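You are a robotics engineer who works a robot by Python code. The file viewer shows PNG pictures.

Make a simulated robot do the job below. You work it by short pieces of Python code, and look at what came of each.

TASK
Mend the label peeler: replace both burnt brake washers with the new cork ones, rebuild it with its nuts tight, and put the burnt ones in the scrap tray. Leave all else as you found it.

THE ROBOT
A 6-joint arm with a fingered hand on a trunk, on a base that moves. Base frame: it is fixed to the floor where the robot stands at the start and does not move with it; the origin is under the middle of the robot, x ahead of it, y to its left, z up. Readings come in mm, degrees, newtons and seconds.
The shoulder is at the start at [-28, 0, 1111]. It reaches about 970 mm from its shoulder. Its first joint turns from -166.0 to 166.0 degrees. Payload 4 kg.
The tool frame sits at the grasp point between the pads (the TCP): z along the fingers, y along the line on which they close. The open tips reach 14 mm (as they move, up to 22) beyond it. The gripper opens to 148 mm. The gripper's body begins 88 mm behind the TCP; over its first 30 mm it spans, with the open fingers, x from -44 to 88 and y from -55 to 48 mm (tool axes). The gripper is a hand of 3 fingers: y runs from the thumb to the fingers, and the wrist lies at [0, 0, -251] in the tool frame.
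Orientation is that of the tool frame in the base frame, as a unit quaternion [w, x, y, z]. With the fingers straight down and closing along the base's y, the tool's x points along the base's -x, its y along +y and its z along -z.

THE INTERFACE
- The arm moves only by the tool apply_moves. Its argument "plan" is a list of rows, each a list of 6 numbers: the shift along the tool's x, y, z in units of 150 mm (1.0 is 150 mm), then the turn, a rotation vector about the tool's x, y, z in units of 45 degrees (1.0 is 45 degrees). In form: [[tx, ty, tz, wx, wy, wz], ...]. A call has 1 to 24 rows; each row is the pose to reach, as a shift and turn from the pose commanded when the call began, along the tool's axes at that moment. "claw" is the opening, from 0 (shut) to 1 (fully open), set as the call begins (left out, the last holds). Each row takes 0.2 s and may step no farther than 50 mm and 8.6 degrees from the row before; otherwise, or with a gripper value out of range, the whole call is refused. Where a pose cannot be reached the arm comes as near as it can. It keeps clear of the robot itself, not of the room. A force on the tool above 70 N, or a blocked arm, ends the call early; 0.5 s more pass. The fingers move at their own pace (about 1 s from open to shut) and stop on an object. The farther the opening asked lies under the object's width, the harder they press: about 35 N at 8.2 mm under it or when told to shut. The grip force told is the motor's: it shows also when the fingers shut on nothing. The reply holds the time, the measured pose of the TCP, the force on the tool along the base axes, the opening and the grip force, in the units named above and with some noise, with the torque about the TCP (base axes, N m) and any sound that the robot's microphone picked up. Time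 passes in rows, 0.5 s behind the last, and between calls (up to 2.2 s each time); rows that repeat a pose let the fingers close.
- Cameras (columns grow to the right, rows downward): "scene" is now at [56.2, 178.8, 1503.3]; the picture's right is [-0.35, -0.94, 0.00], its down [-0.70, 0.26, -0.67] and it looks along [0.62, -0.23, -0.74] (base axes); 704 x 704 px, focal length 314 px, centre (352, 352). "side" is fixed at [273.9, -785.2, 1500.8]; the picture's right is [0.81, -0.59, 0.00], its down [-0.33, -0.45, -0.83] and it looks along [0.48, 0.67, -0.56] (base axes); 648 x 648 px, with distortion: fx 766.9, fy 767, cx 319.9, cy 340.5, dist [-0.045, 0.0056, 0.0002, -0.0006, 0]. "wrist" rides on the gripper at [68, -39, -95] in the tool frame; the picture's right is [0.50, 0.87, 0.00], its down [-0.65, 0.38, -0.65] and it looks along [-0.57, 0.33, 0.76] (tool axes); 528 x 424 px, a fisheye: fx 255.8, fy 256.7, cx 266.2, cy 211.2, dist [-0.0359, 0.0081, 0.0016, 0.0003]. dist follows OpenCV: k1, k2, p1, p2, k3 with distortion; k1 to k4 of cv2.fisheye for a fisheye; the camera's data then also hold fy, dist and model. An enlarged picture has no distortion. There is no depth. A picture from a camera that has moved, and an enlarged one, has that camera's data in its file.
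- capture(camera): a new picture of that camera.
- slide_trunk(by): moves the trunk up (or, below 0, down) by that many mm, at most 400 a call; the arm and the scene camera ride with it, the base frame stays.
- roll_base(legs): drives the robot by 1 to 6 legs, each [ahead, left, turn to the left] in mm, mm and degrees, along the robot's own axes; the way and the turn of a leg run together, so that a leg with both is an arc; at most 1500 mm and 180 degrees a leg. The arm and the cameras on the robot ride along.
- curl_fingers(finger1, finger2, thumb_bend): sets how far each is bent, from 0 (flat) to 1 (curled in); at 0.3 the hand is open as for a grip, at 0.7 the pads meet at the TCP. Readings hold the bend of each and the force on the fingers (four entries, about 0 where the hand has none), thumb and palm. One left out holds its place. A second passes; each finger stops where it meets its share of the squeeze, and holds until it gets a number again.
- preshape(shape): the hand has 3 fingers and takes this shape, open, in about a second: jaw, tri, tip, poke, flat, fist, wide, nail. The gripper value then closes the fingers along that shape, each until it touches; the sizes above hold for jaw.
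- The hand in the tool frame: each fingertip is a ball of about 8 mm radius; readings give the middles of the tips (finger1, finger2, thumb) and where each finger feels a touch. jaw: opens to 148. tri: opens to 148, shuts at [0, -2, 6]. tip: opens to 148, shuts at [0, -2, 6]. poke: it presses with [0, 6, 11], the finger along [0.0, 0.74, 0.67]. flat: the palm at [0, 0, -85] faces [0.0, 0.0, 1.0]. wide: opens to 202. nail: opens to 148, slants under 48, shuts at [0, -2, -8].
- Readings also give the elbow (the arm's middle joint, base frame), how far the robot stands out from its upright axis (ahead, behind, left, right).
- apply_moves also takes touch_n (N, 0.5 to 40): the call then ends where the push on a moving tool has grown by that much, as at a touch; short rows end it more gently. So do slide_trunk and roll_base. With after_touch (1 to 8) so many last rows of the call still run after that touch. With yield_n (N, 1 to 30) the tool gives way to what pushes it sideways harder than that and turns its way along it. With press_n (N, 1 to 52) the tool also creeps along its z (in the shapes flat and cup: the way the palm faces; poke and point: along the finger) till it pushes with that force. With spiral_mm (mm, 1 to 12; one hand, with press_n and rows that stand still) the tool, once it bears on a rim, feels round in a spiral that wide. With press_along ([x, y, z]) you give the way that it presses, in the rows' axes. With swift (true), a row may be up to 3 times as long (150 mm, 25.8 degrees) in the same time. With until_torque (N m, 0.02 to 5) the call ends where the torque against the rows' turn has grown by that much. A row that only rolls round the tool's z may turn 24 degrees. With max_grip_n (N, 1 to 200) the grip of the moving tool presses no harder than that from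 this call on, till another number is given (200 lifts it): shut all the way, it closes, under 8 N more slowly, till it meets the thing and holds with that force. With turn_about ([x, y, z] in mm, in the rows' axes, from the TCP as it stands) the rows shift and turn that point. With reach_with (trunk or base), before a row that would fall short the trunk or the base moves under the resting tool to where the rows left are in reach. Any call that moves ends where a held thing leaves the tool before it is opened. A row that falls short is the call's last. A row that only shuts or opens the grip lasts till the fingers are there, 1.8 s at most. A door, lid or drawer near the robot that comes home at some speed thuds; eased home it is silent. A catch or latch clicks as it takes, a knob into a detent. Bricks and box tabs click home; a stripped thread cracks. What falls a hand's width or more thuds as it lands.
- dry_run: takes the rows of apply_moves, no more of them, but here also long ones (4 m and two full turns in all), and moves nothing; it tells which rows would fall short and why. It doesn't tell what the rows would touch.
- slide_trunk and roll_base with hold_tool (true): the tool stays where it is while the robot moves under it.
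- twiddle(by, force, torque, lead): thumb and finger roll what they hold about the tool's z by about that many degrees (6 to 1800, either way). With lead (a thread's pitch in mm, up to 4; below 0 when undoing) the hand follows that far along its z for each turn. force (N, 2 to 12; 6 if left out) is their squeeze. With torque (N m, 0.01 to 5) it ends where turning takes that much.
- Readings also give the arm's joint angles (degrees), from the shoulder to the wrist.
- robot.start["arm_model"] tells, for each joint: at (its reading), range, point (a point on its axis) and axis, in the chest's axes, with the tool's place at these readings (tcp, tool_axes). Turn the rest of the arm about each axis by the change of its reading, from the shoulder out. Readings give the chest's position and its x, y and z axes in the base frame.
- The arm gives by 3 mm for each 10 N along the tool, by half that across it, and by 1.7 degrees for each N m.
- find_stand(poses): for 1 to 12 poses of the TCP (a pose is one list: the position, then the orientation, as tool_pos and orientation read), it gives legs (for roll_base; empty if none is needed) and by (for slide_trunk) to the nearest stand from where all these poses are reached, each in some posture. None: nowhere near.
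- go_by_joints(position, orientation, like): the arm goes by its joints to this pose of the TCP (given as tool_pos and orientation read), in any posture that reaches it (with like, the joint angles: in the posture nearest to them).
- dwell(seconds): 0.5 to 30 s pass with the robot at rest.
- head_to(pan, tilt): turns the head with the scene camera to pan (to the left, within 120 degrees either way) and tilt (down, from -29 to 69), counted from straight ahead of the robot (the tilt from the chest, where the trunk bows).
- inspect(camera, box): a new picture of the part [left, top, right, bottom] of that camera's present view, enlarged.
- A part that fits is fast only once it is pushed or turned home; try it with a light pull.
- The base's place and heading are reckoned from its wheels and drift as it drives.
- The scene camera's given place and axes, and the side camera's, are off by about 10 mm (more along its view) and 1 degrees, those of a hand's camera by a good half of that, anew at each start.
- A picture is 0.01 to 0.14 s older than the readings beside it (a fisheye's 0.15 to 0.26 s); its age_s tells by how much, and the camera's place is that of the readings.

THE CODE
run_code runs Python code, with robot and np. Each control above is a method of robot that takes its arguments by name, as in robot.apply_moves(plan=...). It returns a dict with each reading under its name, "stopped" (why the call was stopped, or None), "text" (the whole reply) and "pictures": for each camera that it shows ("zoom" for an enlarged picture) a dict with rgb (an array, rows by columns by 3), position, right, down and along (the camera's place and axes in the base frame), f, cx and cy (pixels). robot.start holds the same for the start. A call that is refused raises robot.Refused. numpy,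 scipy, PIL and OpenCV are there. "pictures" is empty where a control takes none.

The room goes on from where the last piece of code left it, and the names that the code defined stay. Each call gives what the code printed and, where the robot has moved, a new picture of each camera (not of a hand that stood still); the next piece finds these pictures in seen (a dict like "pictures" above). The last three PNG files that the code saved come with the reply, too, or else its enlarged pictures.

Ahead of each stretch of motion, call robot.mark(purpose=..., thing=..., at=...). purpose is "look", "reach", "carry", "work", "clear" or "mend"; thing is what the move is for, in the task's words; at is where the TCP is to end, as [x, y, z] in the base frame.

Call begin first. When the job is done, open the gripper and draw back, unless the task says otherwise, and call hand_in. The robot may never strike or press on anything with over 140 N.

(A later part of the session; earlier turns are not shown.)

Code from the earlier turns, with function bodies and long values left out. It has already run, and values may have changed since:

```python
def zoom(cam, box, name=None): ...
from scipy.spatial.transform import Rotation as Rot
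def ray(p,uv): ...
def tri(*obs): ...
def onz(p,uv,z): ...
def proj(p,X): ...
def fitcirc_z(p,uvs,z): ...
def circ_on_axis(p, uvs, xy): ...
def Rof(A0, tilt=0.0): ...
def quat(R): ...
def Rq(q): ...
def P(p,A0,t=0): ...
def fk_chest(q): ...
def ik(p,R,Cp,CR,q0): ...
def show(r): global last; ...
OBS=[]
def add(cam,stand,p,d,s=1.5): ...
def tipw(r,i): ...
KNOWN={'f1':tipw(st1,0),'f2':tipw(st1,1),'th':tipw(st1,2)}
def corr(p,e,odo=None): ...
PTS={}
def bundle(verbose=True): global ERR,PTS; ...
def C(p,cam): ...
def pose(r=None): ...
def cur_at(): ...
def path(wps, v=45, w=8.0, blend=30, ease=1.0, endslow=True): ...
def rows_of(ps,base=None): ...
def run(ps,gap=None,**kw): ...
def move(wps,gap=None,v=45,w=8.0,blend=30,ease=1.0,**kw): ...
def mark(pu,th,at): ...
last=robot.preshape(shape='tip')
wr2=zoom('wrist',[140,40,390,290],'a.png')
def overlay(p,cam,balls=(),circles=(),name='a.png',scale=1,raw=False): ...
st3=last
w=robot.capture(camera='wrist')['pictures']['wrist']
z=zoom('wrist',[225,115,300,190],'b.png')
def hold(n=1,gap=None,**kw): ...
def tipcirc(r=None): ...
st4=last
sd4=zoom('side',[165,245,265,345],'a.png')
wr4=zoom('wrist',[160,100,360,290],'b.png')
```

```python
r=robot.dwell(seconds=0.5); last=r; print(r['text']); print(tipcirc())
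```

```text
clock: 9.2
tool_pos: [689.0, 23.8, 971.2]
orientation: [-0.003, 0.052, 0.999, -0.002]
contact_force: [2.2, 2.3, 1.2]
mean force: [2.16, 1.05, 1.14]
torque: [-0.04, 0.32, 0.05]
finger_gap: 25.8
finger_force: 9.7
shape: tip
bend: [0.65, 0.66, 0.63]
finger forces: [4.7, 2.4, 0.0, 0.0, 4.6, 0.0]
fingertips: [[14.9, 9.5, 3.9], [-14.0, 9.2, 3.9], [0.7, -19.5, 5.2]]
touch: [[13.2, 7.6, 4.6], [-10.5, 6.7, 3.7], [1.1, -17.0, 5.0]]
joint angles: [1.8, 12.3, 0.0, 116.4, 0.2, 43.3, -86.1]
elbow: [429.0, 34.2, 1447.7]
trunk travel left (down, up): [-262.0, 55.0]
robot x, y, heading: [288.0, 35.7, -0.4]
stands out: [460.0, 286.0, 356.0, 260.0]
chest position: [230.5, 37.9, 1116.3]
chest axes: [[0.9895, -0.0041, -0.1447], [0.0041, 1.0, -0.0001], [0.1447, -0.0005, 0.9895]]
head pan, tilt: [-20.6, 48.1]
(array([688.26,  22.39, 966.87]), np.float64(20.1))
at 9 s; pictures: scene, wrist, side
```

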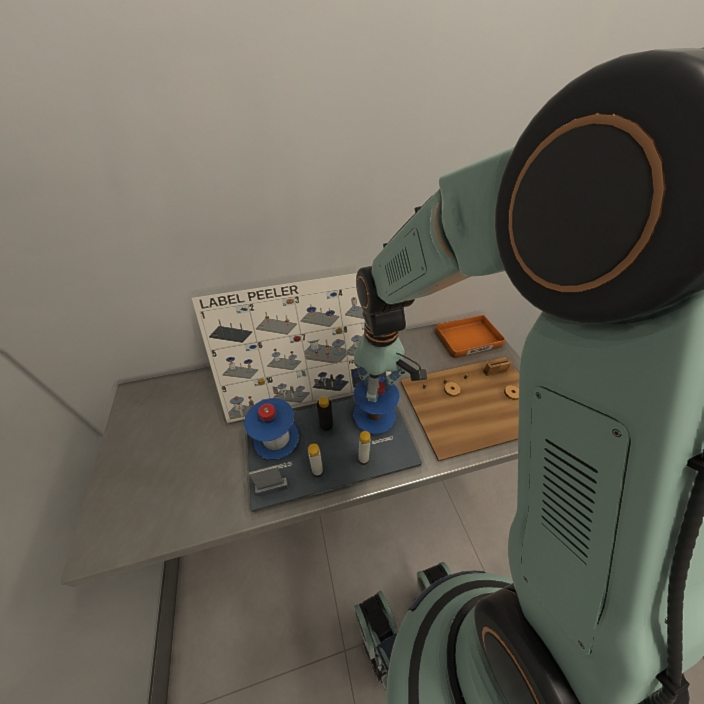

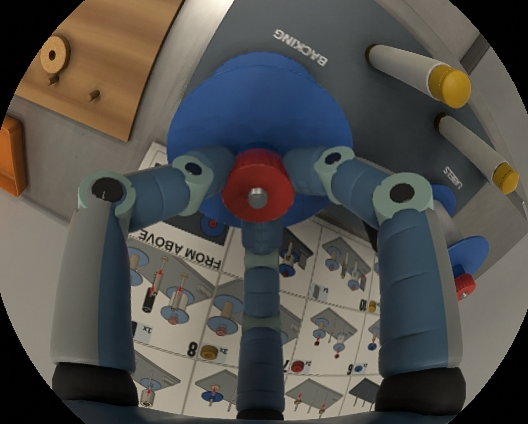

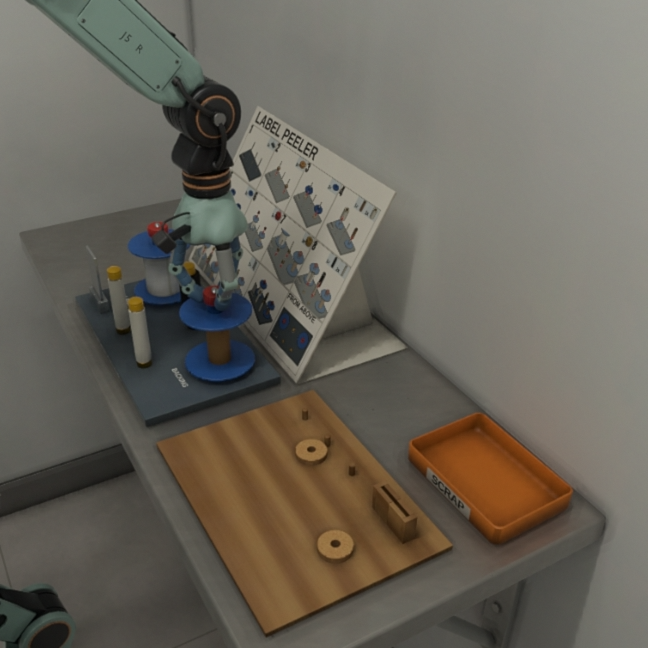

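```python
st5=last
print({k:v for k,v in last.items() if k not in('text','pictures')})
sd5=zoom('side',[165,245,265,345],'a.png')
wr5=zoom('wrist',[160,100,360,290],'b.png')
overlay(sd5,'side',[(tipw(st5,i),8) for i in range(3)],[((687.5,22.5,971.7),16),((687.5,22.5,957.7),16)],name='c.png')
```

```text
{'stopped': None, 'clock': 9.2, 'tool_pos': [689.0, 23.8, 971.2], 'orientation': [-0.003, 0.052, 0.999, -0.002], 'contact_force': [2.2, 2.3, 1.2], 'mean force': [2.16, 1.05, 1.14], 'torque': [-0.04, 0.32, 0.05], 'finger_gap': 25.8, 'finger_force': 9.7, 'shape': 'tip', 'bend': [0.65, 0.66, 0.63], 'finger forces': [4.7, 2.4, 0.0, 0.0, 4.6, 0.0], 'fingertips': [[14.9, 9.5, 3.9], [-14.0, 9.2, 3.9], [0.7, -19.5, 5.2]], 'touch': [[13.2, 7.6, 4.6], [-10.5, 6.7, 3.7], [1.1, -17.0, 5.0]], 'joint angles': [1.8, 12.3, 0.0, 116.4, 0.2, 43.3, -86.1], 'elbow': [429.0, 34.2, 1447.7], 'trunk travel left (down, up)': [-262.0, 55.0], 'robot x, y, heading': [288.0, 35.7, -0.4], 'stands out': [460.0, 286.0, 356.0, 260.0], 'chest position': [230.5, 37.9, 1116.3], 'chest axes': [[0.9895, -0.0041, -0.1447], [0.0041, 1.0, -0.0001], [0.1447, -0.0005, 0.9895]], 'head pan, tilt': [-20.6, 48.1]}
at 9 s; pictures: a.png, b.png, c.png
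```

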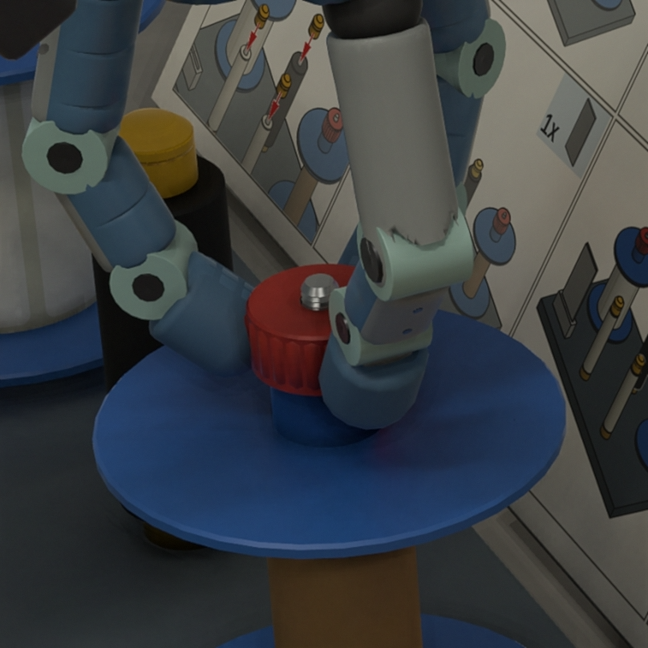

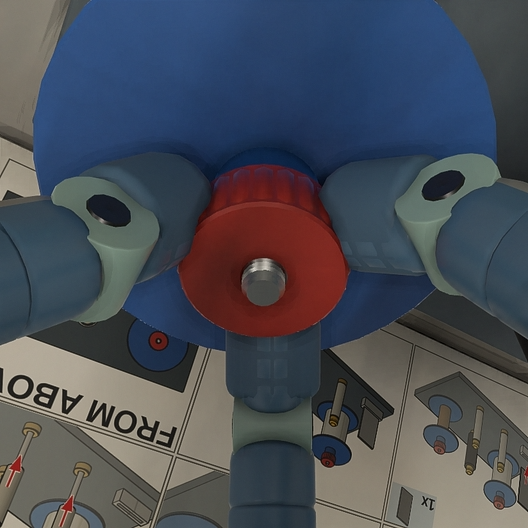

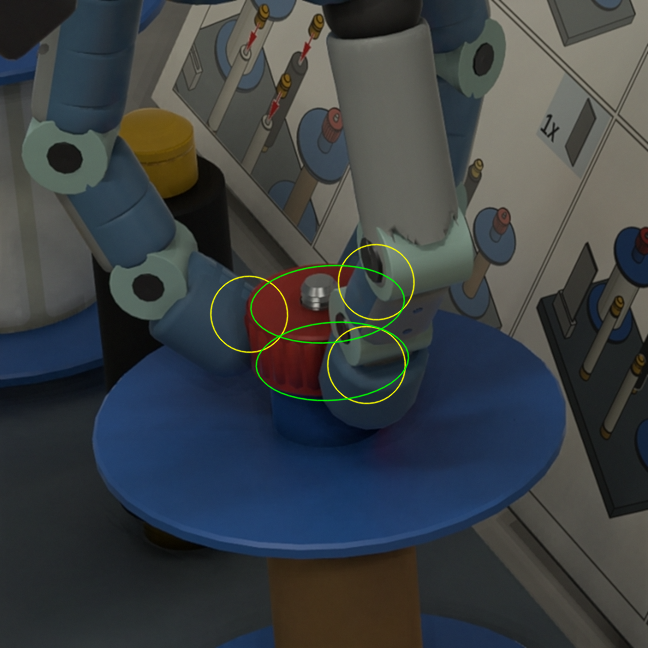

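```python
mark('work','right nut',[687.7,22.5,985])
move([([687.7,22.5,970.8],174,0)])
r=robot.twiddle(by=-720,force=8,lead=-1.5); last=r; print(r['text'])
zoom('wrist',[160,100,360,290],'b.png'); zoom('side',[165,245,265,345],'a.png');
```

```text
t 9.8 stop None pos [688.8, 23.0, 971.0] F [3.5, 3.7, 2.1] T [0.02, 0.02, 0.03] gap 26.6 ff [6.7, 7.3, 0.1, 0.1, 6.7, 0.1] bend [0.65, 0.67, 0.63] 
 tips [[14.9, 9.5, 3.9], [-13.7, 9.2, 4.8], [0.4, -18.5, 3.6]] q [2.1, 12.1, 0.0, 116.9, 0.7, 42.7, -87.0]
clock: 30.4
tool_pos: [673.2, 34.3, 969.8]
orientation: [-0.004, 0.893, 0.45, 0.006]
contact_force: [-5.0, 3.1, -1.5]
mean force: [-4.18, 5.9, 1.5]
torque: [0.07, 0.07, -0.01]
finger_gap: 0.0
finger_force: 17.5
shape: tip
bend: [0.72, 0.72, 0.69]
finger forces: [0.0, 0.0, 0.0, 0.0, 0.0, 0.0]
fingertips: [[4.3, -1.3, 3.7], [-5.6, -0.7, 4.5], [0.4, -8.2, 4.9]]
joint angles: [1.0, 10.3, 0.0, 119.7, 1.6, 41.5, 34.0]
elbow: [414.0, 37.2, 1453.9]
trunk travel left (down, up): [-262.0, 55.0]
robot x, y, heading: [287.9, 35.8, -0.4]
stands out: [437.0, 287.0, 356.0, 260.0]
chest position: [228.7, 38.7, 1115.3]
chest axes: [[0.9896, -0.0041, -0.1437], [0.0041, 1.0, -0.0006], [0.1437, 0.0001, 0.9896]]
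head pan, tilt: [-20.6, 48.1]
fingers rolled: -61.0
strokes: 2
stopped: the grip shut on nothing
at 30 s; pictures: scene, wrist, side, b.png, a.png
```

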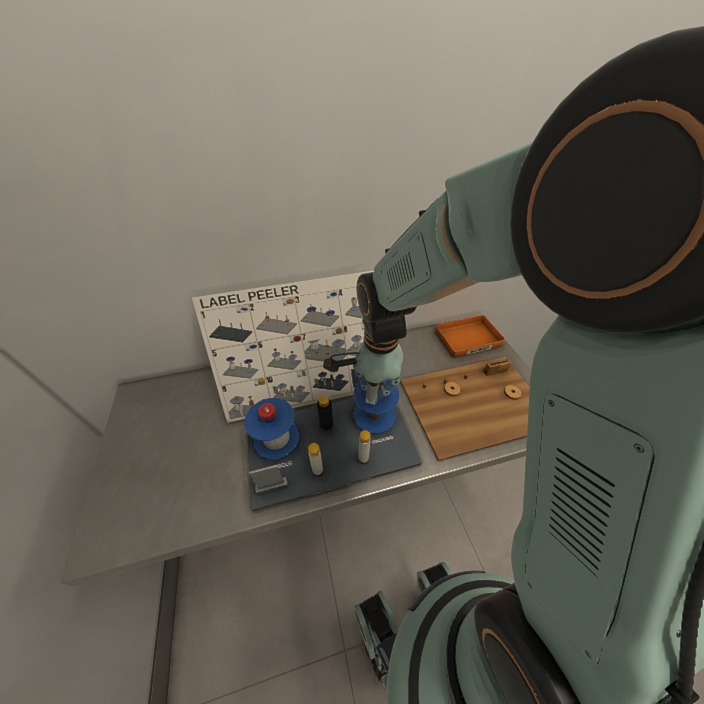

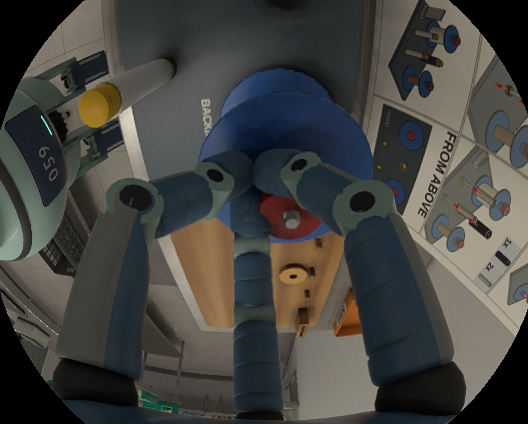

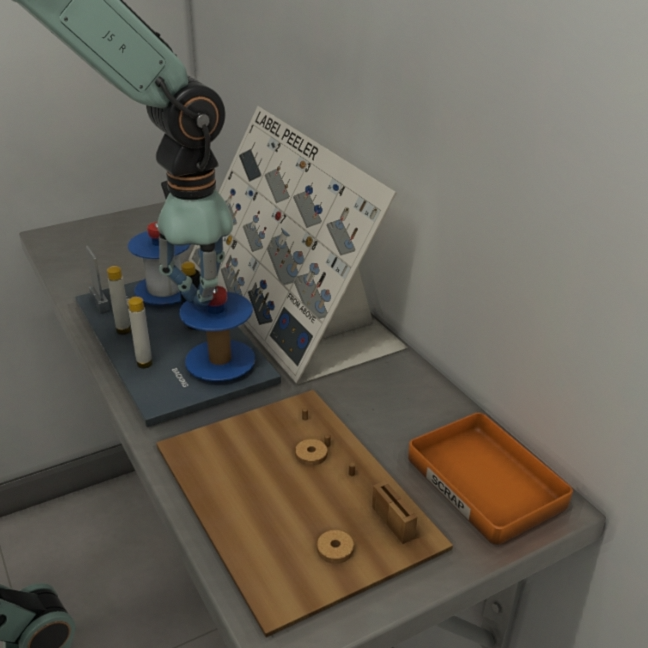

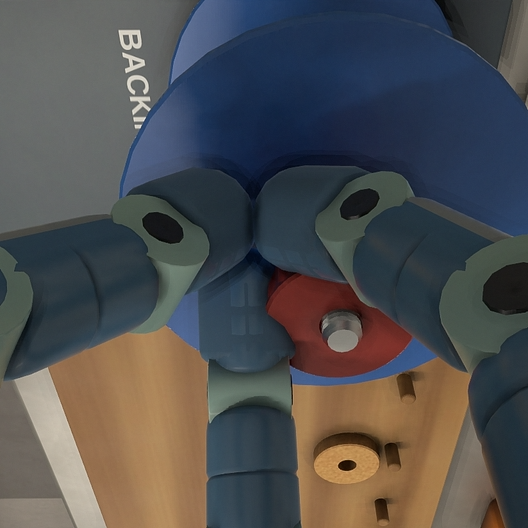

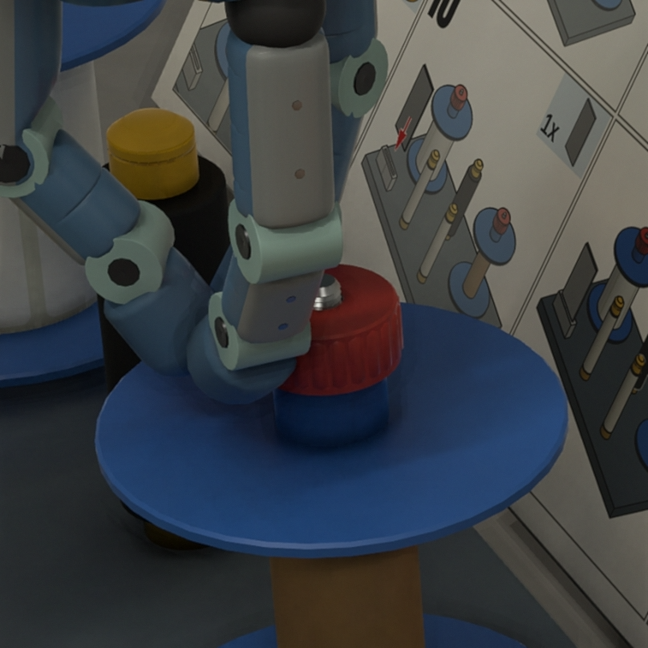

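```python
PR=np.array([687.7,22.5])
p,A,t=cur_at(); print(p,A,t)
mark('mend','right nut',[*PR,971])
move([([p[0]-2,p[1]+1.5,p[2]+10],A,0),([p[0]-2,p[1]+1.5,p[2]+28],A,0)],v=20,blend=5)
move([([*PR,p[2]+30],-70,0)],gap=52)
print(last['text'])
zoom('wrist',[160,80,360,270],'b.png');
```

```text
[673.2  34.3 969.8] 53.488125046013415 -0.09993403134803852
t 31.5 stop None pos [674.3, 34.2, 998.9] F [-0.1, -0.1, 0.2] T [0.0, -0.03, -0.02] gap 0.0 ff [0.0, 0.1, 0.0, 0.0, 0.0, 0.0] bend [0.72, 0.73, 0.7] 
 tips [[3.2, 2.0, 4.8], [-4.5, -1.1, 3.0], [0.0, -7.6, 6.5]] q [0.6, 7.5, 0.0, 118.0, 0.8, 46.1, 35.0]
t 35.3 stop None pos [687.4, 20.3, 1002.1] F [0.4, -0.4, -0.1] T [-0.03, 0.0, 0.0] gap 51.9 ff [0.1, 0.0, 0.1, 0.1, 0.0, 0.0] bend [0.56, 0.56, 0.56] 
 tips [[29.0, 17.0, 6.6], [-29.8, 16.2, 6.2], [0.4, -34.4, 6.4]] q [2.0, 9.3, 0.0, 114.9, 0.3, 47.9, 157.6]
clock: 35.3
tool_pos: [687.4, 20.3, 1002.1]
orientation: [0.003, 0.819, -0.573, -0.002]
contact_force: [0.4, -0.4, -0.1]
torque: [-0.03, 0.0, 0.0]
finger_gap: 51.9
finger_force: 0.1
shape: tip
bend: [0.56, 0.56, 0.56]
finger forces: [0.1, 0.0, 0.1, 0.1, 0.0, 0.0]
fingertips: [[29.0, 17.0, 6.6], [-29.8, 16.2, 6.2], [0.4, -34.4, 6.4]]
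joint angles: [2.0, 9.3, 0.0, 114.9, 0.3, 47.9, 157.6]
elbow: [408.6, 33.2, 1455.6]
joints allow a turn about the tool's z of: [10.0, -330.0]
trunk travel left (down, up): [-262.0, 55.0]
robot x, y, heading: [287.9, 35.7, -0.4]
stands out: [487.0, 286.0, 355.0, 260.0]
chest position: [229.4, 38.6, 1116.3]
chest axes: [[0.9895, -0.0041, -0.1446], [0.0042, 1.0, 0.0], [0.1446, -0.0006, 0.9895]]
head pan, tilt: [-20.6, 48.1]
at 35 s; pictures: scene, wrist, side, b.png
```

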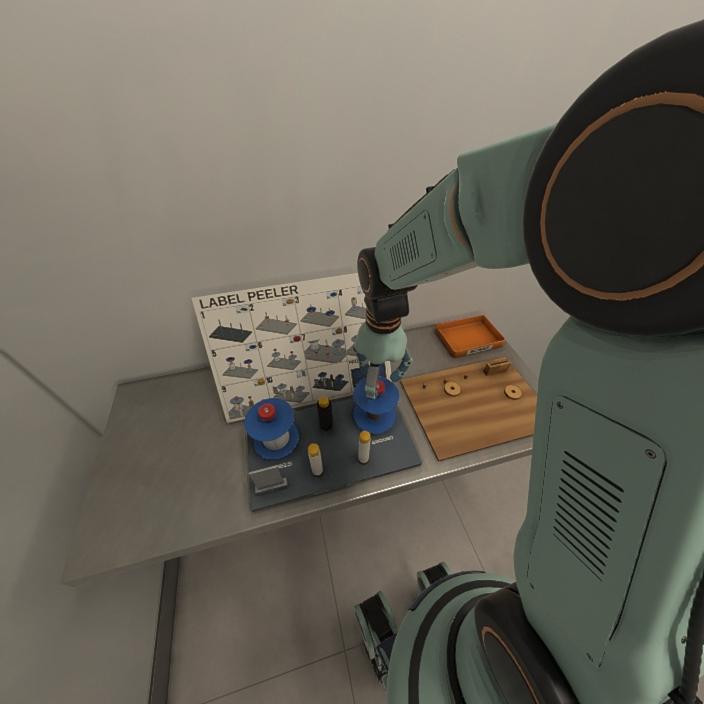

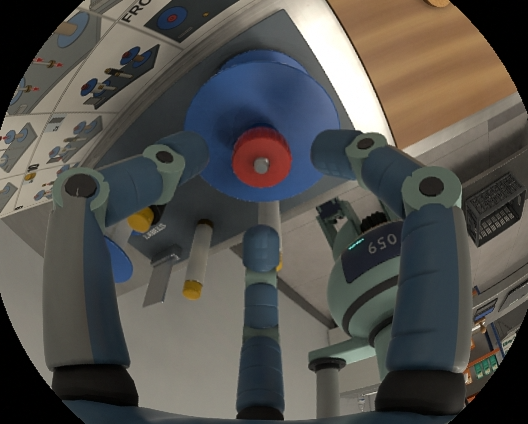

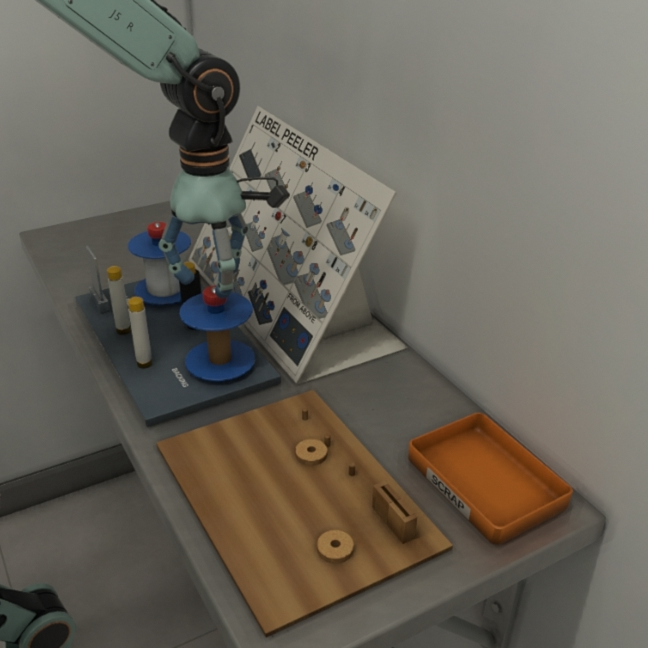

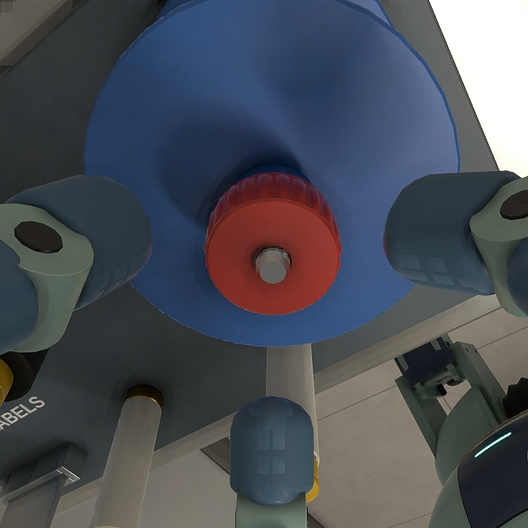

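```python
st6=last
wr6=zoom('wrist',[160,80,360,270])
wr6b=zoom('wrist',[100,150,300,350],'a.png')
wr6c=zoom('wrist',[230,0,460,190],'b.png')
add('wrist',1,wr6,{'nutR':(274,267)},1.5)
add('wrist',1,wr4,{'nutR':(263,289)},2)
```

```text
at 35 s; pictures: a.png, b.png
```

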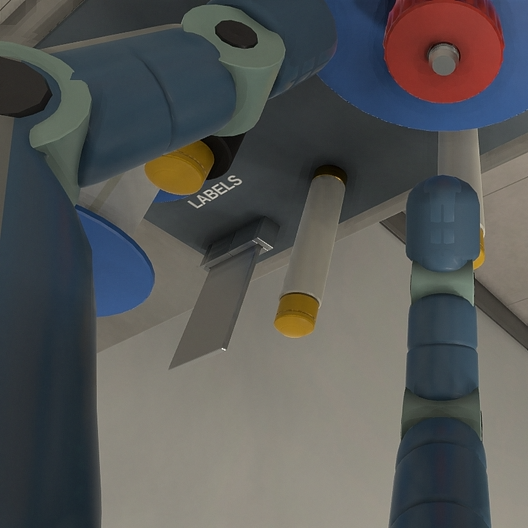

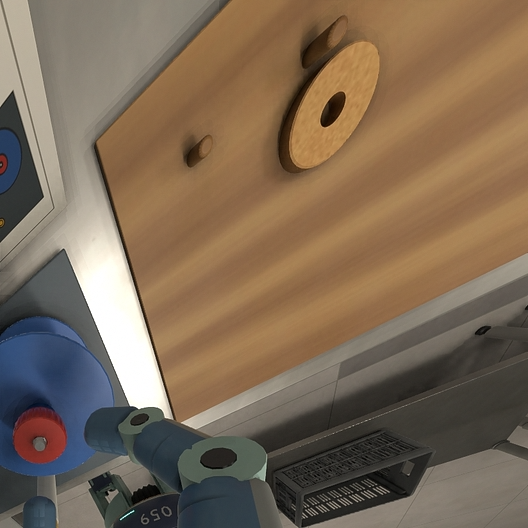

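```python
add('wrist',1,wr6b,{'capK':(174,179),'capW1':(294,328),'plateTL':(169,369),'plateTR':(225,348)},2)
add('wrist',1,wr6c,{'w1':(333,108),'peg1':(206,146),'peg2':(338,31),'boardBL':(97,144),'boardFL':(177,421),'baseBR':(64,249)},2)
bundle()
```

```text
ERR [[ 3.04  4.17 -9.32  1.08  0.34  0.18]
 [ 7.88 -0.94 -0.93 -0.   -0.09 -0.63]
 [ 1.86  3.51 10.29 -0.15  0.45 -0.03]] odo [ 4.78 -1.58 -0.17] rms 0.8239550246122286
baseBR [744.2 -49.5 847.9]
baseFL [584.1 329.5 847.8]
baseFR [546.  -27.5 847.8]
boardBL [769.8 -93.3 840.7]
boardBR [ 735.9 -411.5  840.7]
boardFL [542.  -69.2 840.7]
boardFR [ 508.  -386.4  840.7]
capK [703.9 135.6 957.6]
capW1 [608.6 186.5 957.7]
capW2 [598.2  86.9 957.7]
nutL [711.3 251.  977. ]
nutR [687.2  21.7 977. ]
peg1 [ 725.1 -138.2  856.8]
peg2 [ 719.  -197.7  856.7]
peg3 [ 712.9 -257.4  856.9]
plateTL [611.9 305.9 944.8]
plateTR [606.2 257.9 944.8]
w1 [ 691.8 -201.3  850.7]
w2 [ 626.8 -340.9  850.7]
big plateTL side 1 [ 1.4 -2.4]
big capK wrist 1 [1.9 1.6]
big baseFR wrist 1 [4.5 1.1]
big boardFL wrist 1 [ 1.  -2.3]
big peg2 wrist 1 [-2.   0.2]
big thb side 1 [-0.8 -1.9]
big nutR wrist 1 [ 0.3 -4.7]
big plateTL wrist 1 [1.8 1.1]
big peg2 wrist 1 [-2.4 -0.2]
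at 35 s; pictures: none, as the robot has not moved
```

```python
PR=np.array([687.3,22.0])
mark('reach','right nut',[*PR,971.3])
move([([*PR,971.3],-70,0)],v=25)
hold(1,gap=0,max_grip_n=24)
print(last.get('touch'))
def rollrows(deg,dz=0,first=(8,16),top=23.5):
    a=abs(deg); n=1
    while True:
        sp=np.full(n,top)
        for i,f in enumerate(first):
            if i<n: sp[i]=min(sp[i],f)
        sp[-1]=min(sp[-1],12)
        if sp.sum()>=a: break
        n+=1
    s=np.cumsum(sp)/sp.sum()
    return [[0,0,float(dz*x/150),0,0,float(deg*x/45)] for x in s]
print(robot.dry_run(plan=rollrows(-315,-1.3))['text'])
```

```text
t 36.3 stop None pos [686.9, 23.7, 970.2] F [-0.2, 0.4, -0.1] T [0.02, 0.01, -0.03] gap 51.9 ff [0.0, 0.0, 0.1, 0.0, 0.0, 0.1] bend [0.56, 0.56, 0.56] 
 tips [[29.0, 17.0, 6.6], [-29.8, 16.2, 6.2], [0.4, -34.4, 6.4]] q [1.7, 12.2, 0.0, 117.0, 0.0, 42.5, 158.1]
t 37.8 stop None pos [686.6, 23.8, 970.5] F [-0.4, 0.8, -0.4] T [0.01, 0.01, -0.03] gap 27.2 ff [1.7, 2.4, 0.0, 0.0, 2.2, 0.0] bend [0.61, 0.63, 0.63] 
 tips [[20.9, 12.3, 6.0], [-16.9, 9.5, 5.7], [-0.1, -21.3, 5.4]] q [1.7, 12.1, 0.0, 117.0, 0.1, 42.5, 158.1]
[[16.5, 7.8, 6.1], [-10.8, 7.5, 5.7], [-0.2, -14.9, 6.3]]
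every row is in reach
fingertips at the last pose, as now bent (base frame): [[668.0, 9.0, 965.0], [685.0, 43.0, 965.0], [706.0, 14.0, 965.0]]
at 38 s; pictures: scene, wrist, side
```

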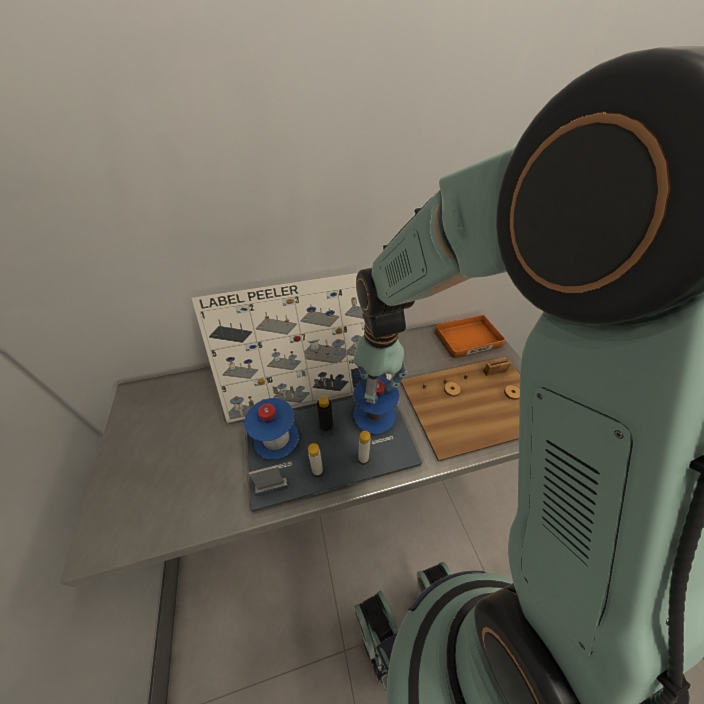

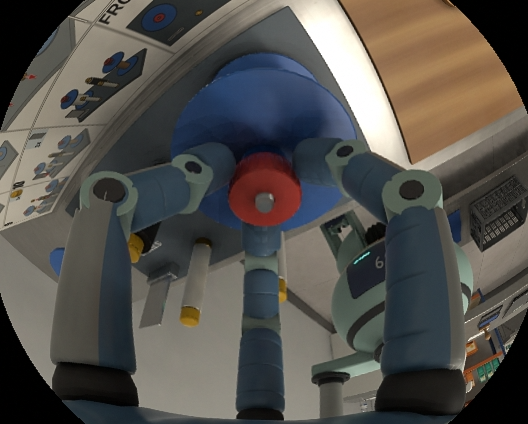

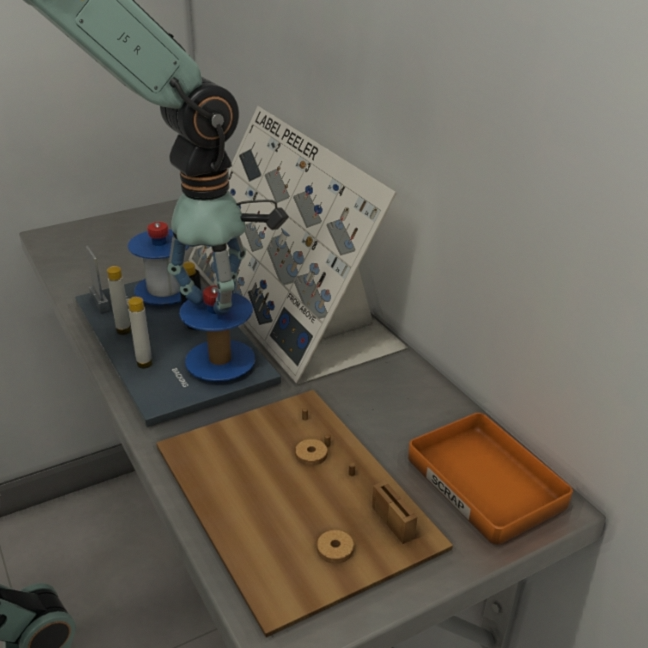

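```python
CMD=list(pose()); CY=[cur_at()[1]]
def pose_m(): return np.array(last['tool_pos'],float),Rq(last['orientation'])
def pose(r=None): return (CMD[0].copy(),CMD[1].copy()) if r is None else (np.array(r['tool_pos'],float),Rq(r['orientation']))
def sync(): CMD[0],CMD[1]=pose_m()
def show(r,full=False):
    global last
    last=r
    print('t',r['clock'],'stop',r['stopped'],'pos',r['tool_pos'],'cmd',CMD[0].round(1),'F',r['contact_force'],'T',r['torque'],'gap',r['finger_gap'],'ff',[r['finger forces'][i] for i in (0,1,4,5)],'j7',r['joint angles'][6])
    if full: print('  bend',r['bend'],'tips',r['fingertips'],'touch',r.get('touch'),'q',r['joint angles'])
def call(rows,gap=None,alpha=0.2,**kw):
    global last
    if gap is not None: kw['claw']=float(np.clip(gap/147.8,0,1))
    p0,R0=pose()
    r=robot.apply_moves(plan=rows,**kw); last=r
    e=np.array(rows[-1],float)
    CMD[0]=p0+R0@e[:3]*150; CMD[1]=R0@Rot.from_rotvec(np.radians(e[3:]*45)).as_matrix()
    pm,Rm=pose_m()
    if r['stopped'] or 'press_n' in kw or 'yield_n' in kw or np.linalg.norm(pm-CMD[0])>6: sync()
    else:
        CMD[0]=CMD[0]+alpha*(pm-CMD[0])
        CMD[1]=CMD[1]@Rot.from_rotvec(alpha*Rot.from_matrix(CMD[1].T@Rm).as_rotvec()).as_matrix()
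    return r
def run(ps,gap=None,full=False,**kw):
    i=0
    while i<len(ps):
        m=len(ps)-i; k=m if m<=24 else int(np.ceil(m/np.ceil(m/24)))
        r=call(rows_of(ps[i:i+k]),gap,**kw); i+=k
        if r['stopped']: break
    show(r,full); return r
def hold(n=1,gap=None,full=True,**kw):
    r=call([[0]*6]*n,gap,**kw); show(r,full); return r
def touchcirc(r=None):
    r=r or last
    T=r.get('touch')
    if not T or any(t is None or isinstance(t,str) for t in T): return None
    p,R=pose(r); T=np.array([p+R@np.array(t) for t in T])
    A=np.c_[2*T[:,:2],np.ones(3)]; s=np.linalg.solve(A,(T[:,:2]**2).sum(1))
    return np.r_[s[:2],T[:,2].mean()].round(2), round(2*np.sqrt(s[2]+s[0]**2+s[1]**2),1)
print(touchcirc())
mark('work','right nut',[*PR,985])
move([([687.3,21.8,970.8],-70,0)])
try:
    r=call(rollrows(-315,-1.3,first=(5,8,12,18)),until_torque=1.2)
except robot.Refused as e:
    print('refused',e)
show(last,True); print(touchcirc())
zoom('side',[165,245,265,345],'a.png'); zoom('wrist',[160,100,360,290],'b.png');
```

```text
(array([687.33,  20.93, 964.47]), np.float64(31.0))
t 38.5 stop None pos [686.9, 22.1, 969.7] cmd [687.2  21.9 970.6] F [1.2, 3.6, 0.6] T [0.01, -0.03, -0.06] gap 24.6 ff [18.5, 19.9, 20.9, 0.0] j7 157.0
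t 41.1 stop stopped in row 11: the held thing left the tool; the commanded pose is now the measured one pos [686.7, 17.9, 980.6] cmd [686.7  17.9 980.6] F [0.8, -2.2, 15.6] T [-0.15, -0.1, -0.03] gap 7.5 ff [18.1, 0.0, 0.0, 0.1] j7 1.0
  bend [0.76, 0.67, 0.66] tips [[-6.5, 3.0, -0.8], [-12.8, 1.9, 8.0], [-0.4, -16.2, 6.5]] touch [[-7.1, 3.8, 5.3], None, None] q [2.7, 10.9, 0.0, 117.0, 0.8, 43.2, 1.0]
None
at 41 s; pictures: scene, wrist, side, a.png, b.png
```

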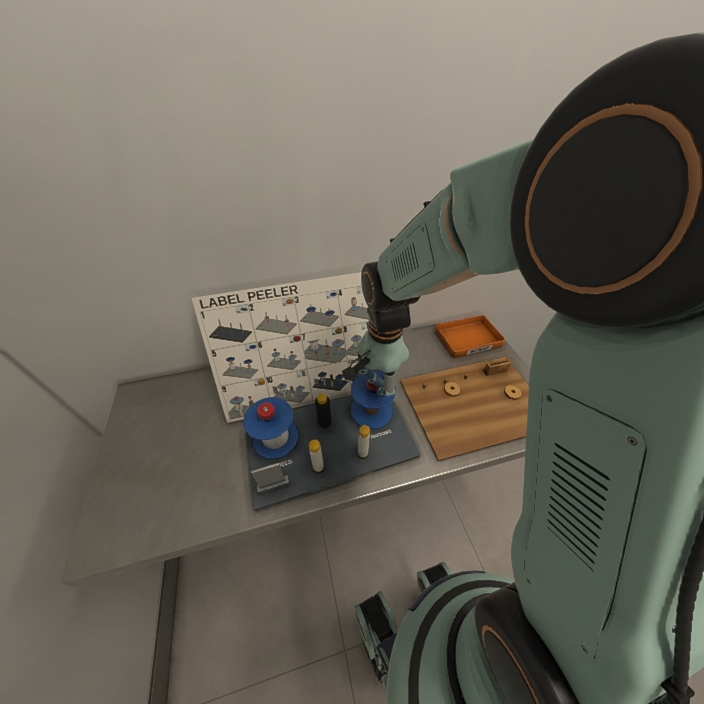

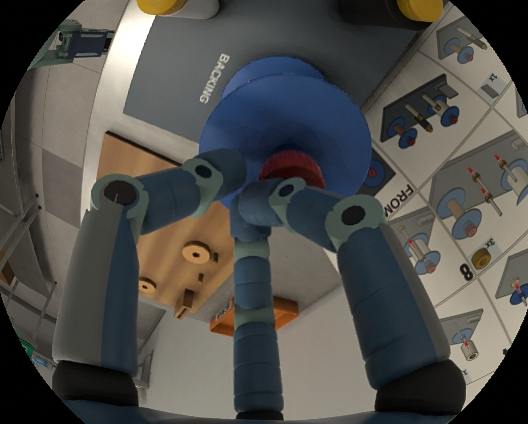

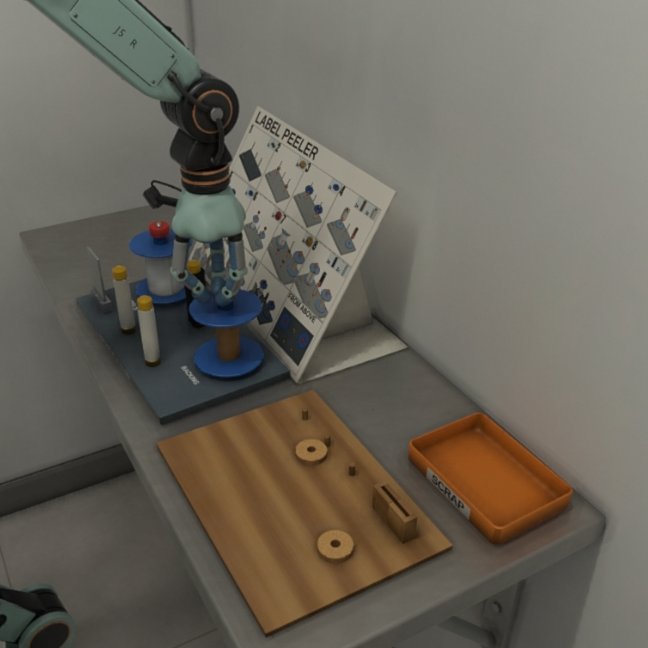

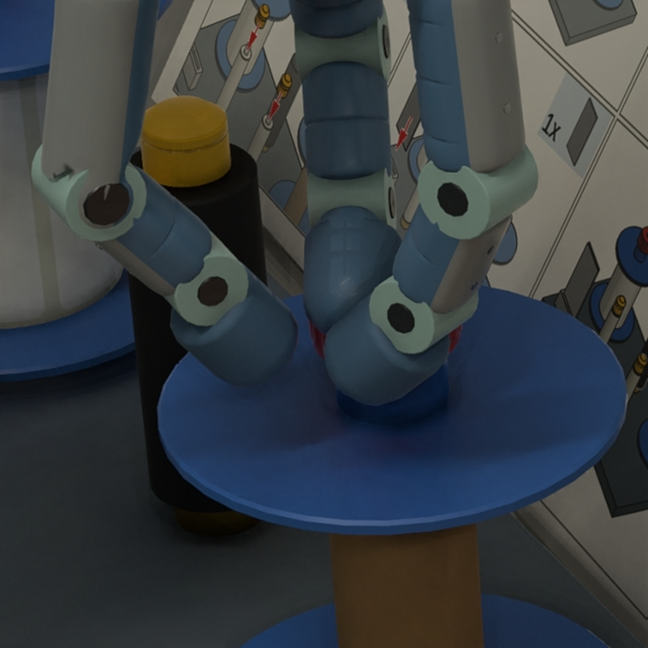

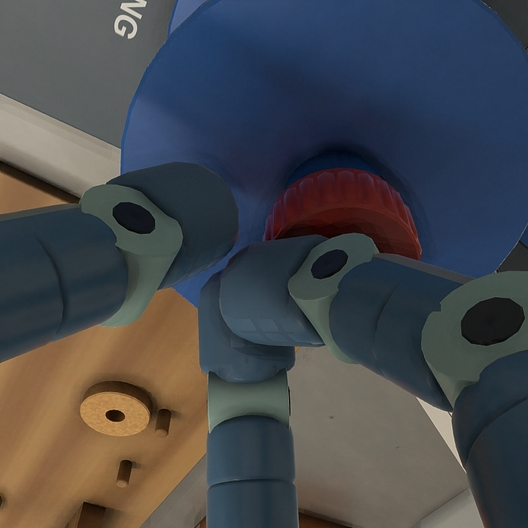

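```python
print(last['text'])
p,A,t=cur_at(); print(A)
mark('mend','right nut',[p[0]+10,p[1],1002])
move([([p[0],p[1],p[2]+16],A,0)],v=20)
move([([p[0]+11,p[1],1004],A,0)],gap=52,full=True)
st7=last
sd7=zoom('side',[70,205,310,445],'a.png'); wr7=zoom('wrist',[160,80,360,270],'b.png'); sc7=zoom('scene',[235,350,425,540],'c.png')
```

```text
clock: 41.1
tool_pos: [686.7, 17.9, 980.6]
orientation: [0.003, 0.734, 0.679, 0.005]
contact_force: [0.8, -2.2, 15.6]
torque: [-0.15, -0.1, -0.03]
finger_gap: 7.5
finger_force: 3.2
shape: tip
bend: [0.76, 0.67, 0.66]
finger forces: [18.1, 0.0, 0.0, 0.0, 0.0, 0.1]
fingertips: [[-6.5, 3.0, -0.8], [-12.8, 1.9, 8.0], [-0.4, -16.2, 6.5]]
touch: [[-7.1, 3.8, 5.3], -, -]
joint angles: [2.7, 10.9, 0.0, 117.0, 0.8, 43.2, 1.0]
elbow: [416.3, 29.3, 1451.3]
joints allow a turn about the tool's z of: [170.0, -170.0]
trunk travel left (down, up): [-262.0, 55.0]
robot x, y, heading: [291.0, 37.8, -0.4]
stands out: [448.0, 287.0, 355.0, 260.0]
chest position: [228.7, 36.7, 1116.0]
chest axes: [[0.9896, -0.0036, -0.1439], [0.0037, 1.0, 0.0002], [0.1439, -0.0007, 0.9896]]
head pan, tilt: [-20.6, 48.1]
stopped in row 11: the held thing left the tool; the commanded pose is now the measured one
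85.54290504170393
t 42.5 stop None pos [686.0, 16.6, 988.6] cmd [686.   16.6 988.6] F [-0.1, -0.7, 0.2] T [0.01, -0.02, 0.0] gap 0.0 ff [0.0, 0.0, 0.0, 0.0] j7 2.0
t 43.4 stop None pos [697.3, 20.6, 1005.1] cmd [ 697.6   18.4 1004.2] F [-0.3, -0.4, 0.5] T [0.0, 0.0, -0.02] gap 49.7 ff [0.0, 0.1, 0.0, 0.0] j7 1.2
  bend [0.56, 0.57, 0.56] tips [[27.8, 17.0, 5.3], [-29.2, 16.6, 5.7], [-0.4, -32.0, 4.9]] touch None q [2.3, 10.0, 0.0, 112.8, 0.8, 49.0, 1.2]
at 43 s; pictures: scene, wrist, side, a.png, b.png, c.png
```

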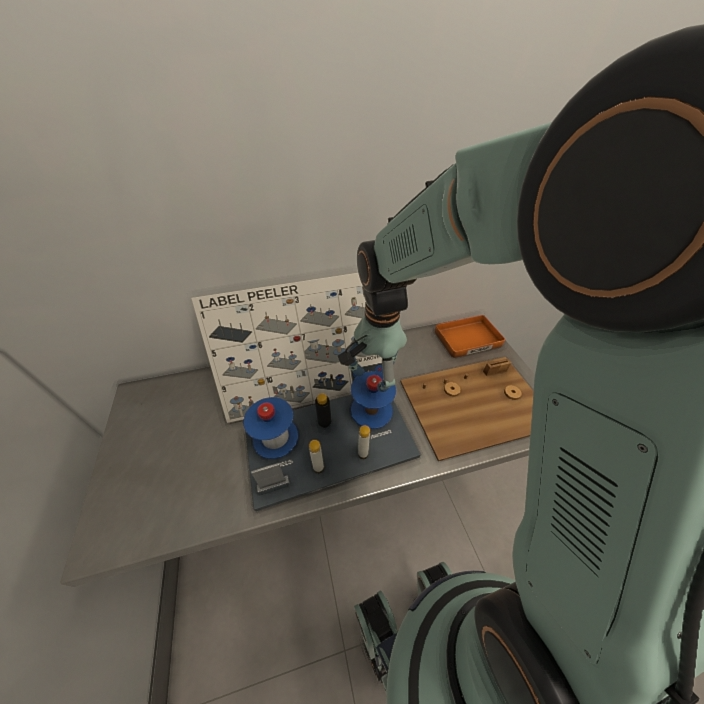

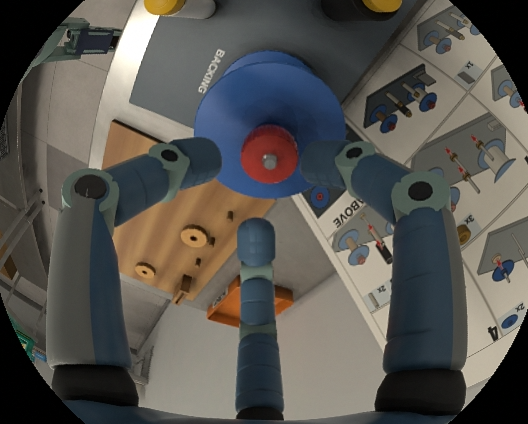

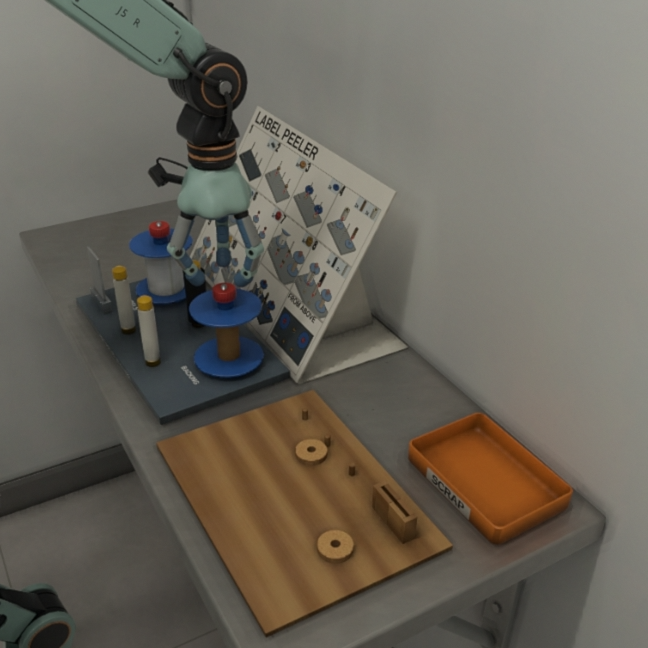

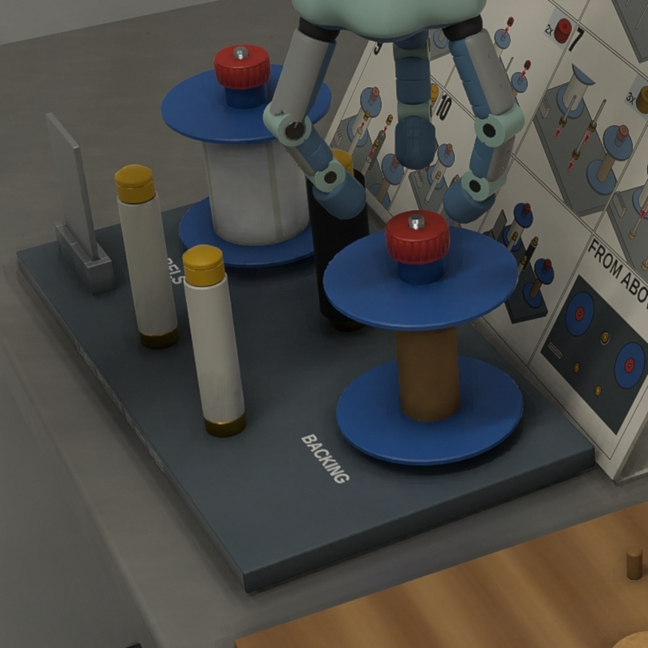

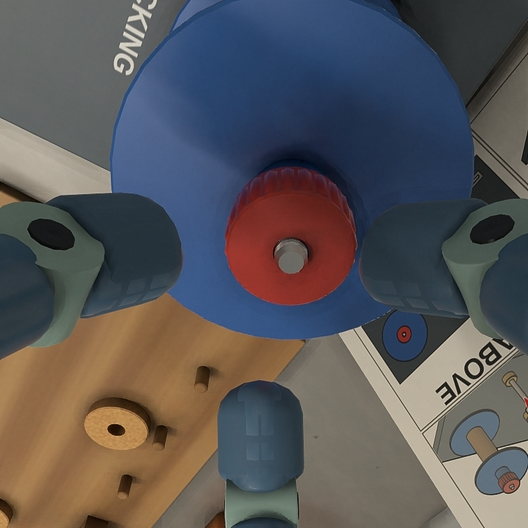

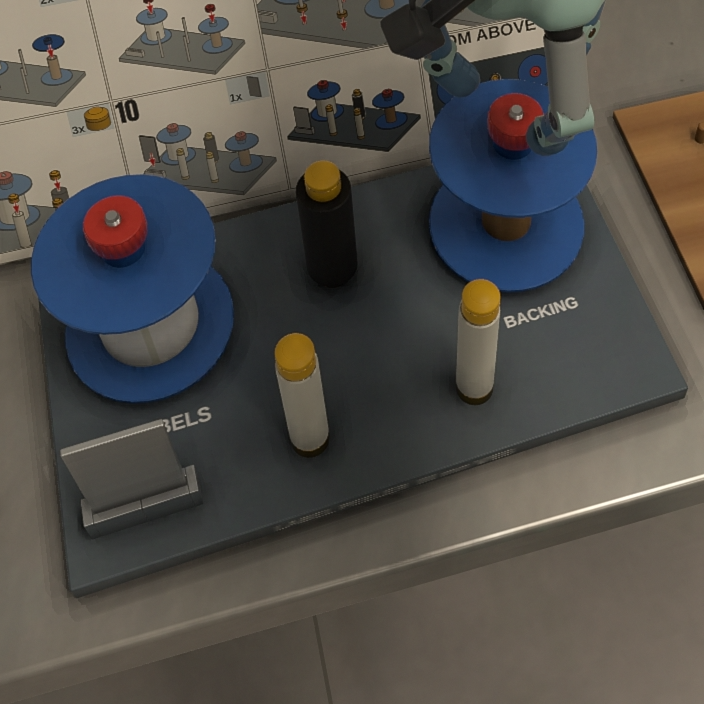

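```python
a=zoom('side',[204,272,244,312],'a.png')
b=zoom('wrist',[232,118,307,193],'b.png')
c=zoom('side',[139,210,179,250],'c.png')
print('R',onz(C(wr7,'wrist'),(290,259),977),onz(C(sc7,'scene'),(516,110),977),onz(C(sd7,'side'),(416,218),977))
print('L',onz(C(sc7,'scene'),(112,217),977),onz(C(sd7,'side'),(240,50),977))
print('FR',onz(C(sc7,'scene'),(686,388),847.8),'FL',onz(C(sc7,'scene'),(72,591),847.8))
```

```text
R [702.76422466  23.11868299 977.        ] [701.97388581  22.42077092 977.        ] [701.88858805  22.94864468 977.        ]
L [713.49758089 252.55739174 977.        ] [714.01370079 252.67329056 977.        ]
FR [564.46929124 -34.53878179 847.8       ] FL [582.56140718 323.74959053 847.8       ]
at 43 s; pictures: a.png, b.png, c.png
```

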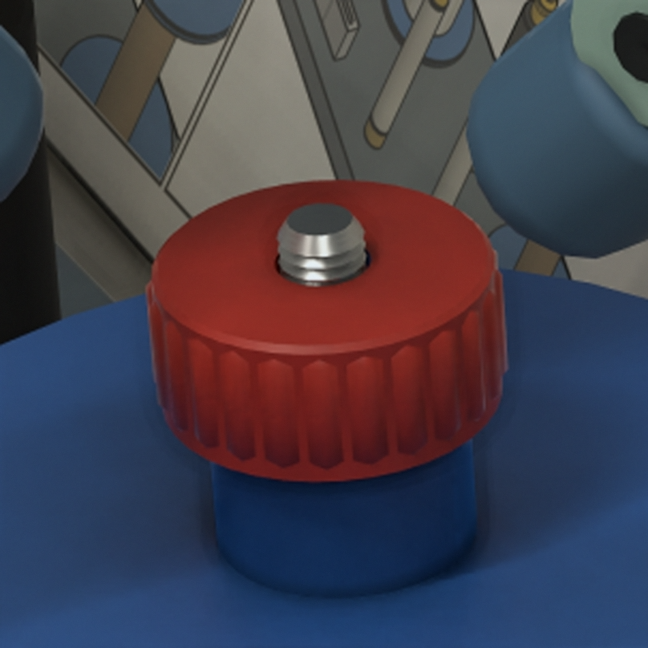

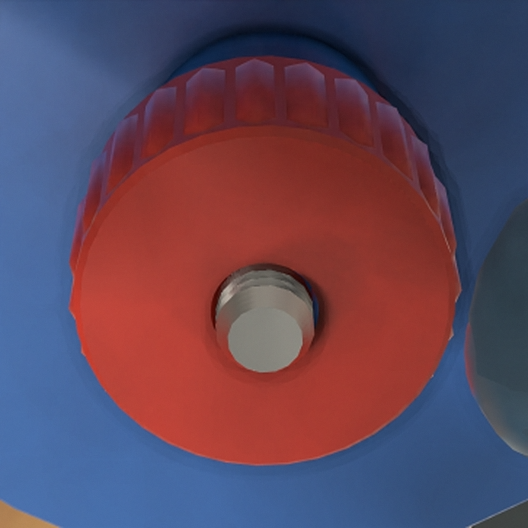

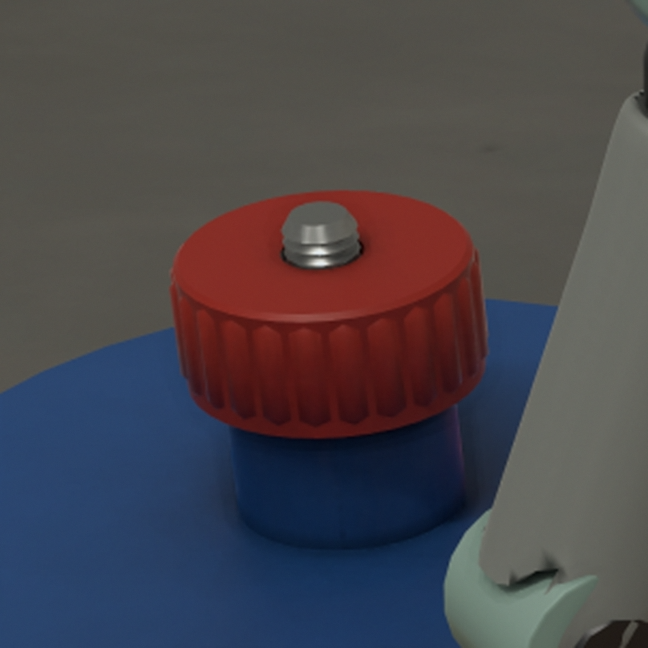

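```python
PR=np.array([702.3,22.8])
mark('mend','label peeler',[687.5,22,971])
move([([*PR,990],85,0),([*PR,970.5],85,0)],v=25,blend=8)
hold(2,gap=0,max_grip_n=12); print(touchcirc())
move([([694.5,22.3,970.5],85,0)],v=4,full=True); print(touchcirc())
```

```text
t 44.5 stop None pos [703.7, 23.1, 971.5] cmd [702.6  22.9 970.7] F [0.3, 0.3, -0.3] T [-0.02, 0.01, -0.02] gap 51.3 ff [0.0, 0.1, 0.0, 0.1] j7 2.3
t 46.1 stop None pos [703.3, 23.2, 971.2] cmd [702.7  22.9 970.8] F [-1.3, 0.7, -0.4] T [0.02, -0.01, 0.01] gap 26.9 ff [7.2, 7.4, 8.1, 0.1] j7 2.3
  bend [0.65, 0.62, 0.62] tips [[15.2, 9.2, 6.3], [-19.5, 12.4, 5.0], [-0.1, -21.9, 5.8]] touch [[9.8, 6.4, 5.6], [-14.5, 8.0, 4.5], [0.1, -15.7, 5.6]] q [1.8, 13.8, 0.0, 113.8, 0.8, 44.1, 2.3]
(array([701.85,  20.44, 965.96]), np.float64(29.6))
t 47.3 stop None pos [699.1, 25.3, 972.2] cmd [695.4  22.9 970.8] F [11.6, 2.5, 0.3] T [0.02, -0.11, 0.01] gap 24.9 ff [14.1, 13.0, 6.8, 0.1] j7 2.8
  bend [0.64, 0.62, 0.64] tips [[16.0, 11.7, 6.0], [-19.3, 14.0, 6.2], [0.6, -17.8, 4.4]] touch [[10.8, 9.3, 5.2], [-15.3, 10.6, 5.1], [0.6, -13.0, 5.0]] q [1.6, 12.9, 0.0, 115.2, 0.1, 43.1, 2.8]
(array([700.88,  22.47, 967.12]), np.float64(30.6))
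at 47 s; pictures: scene, wrist, side
```

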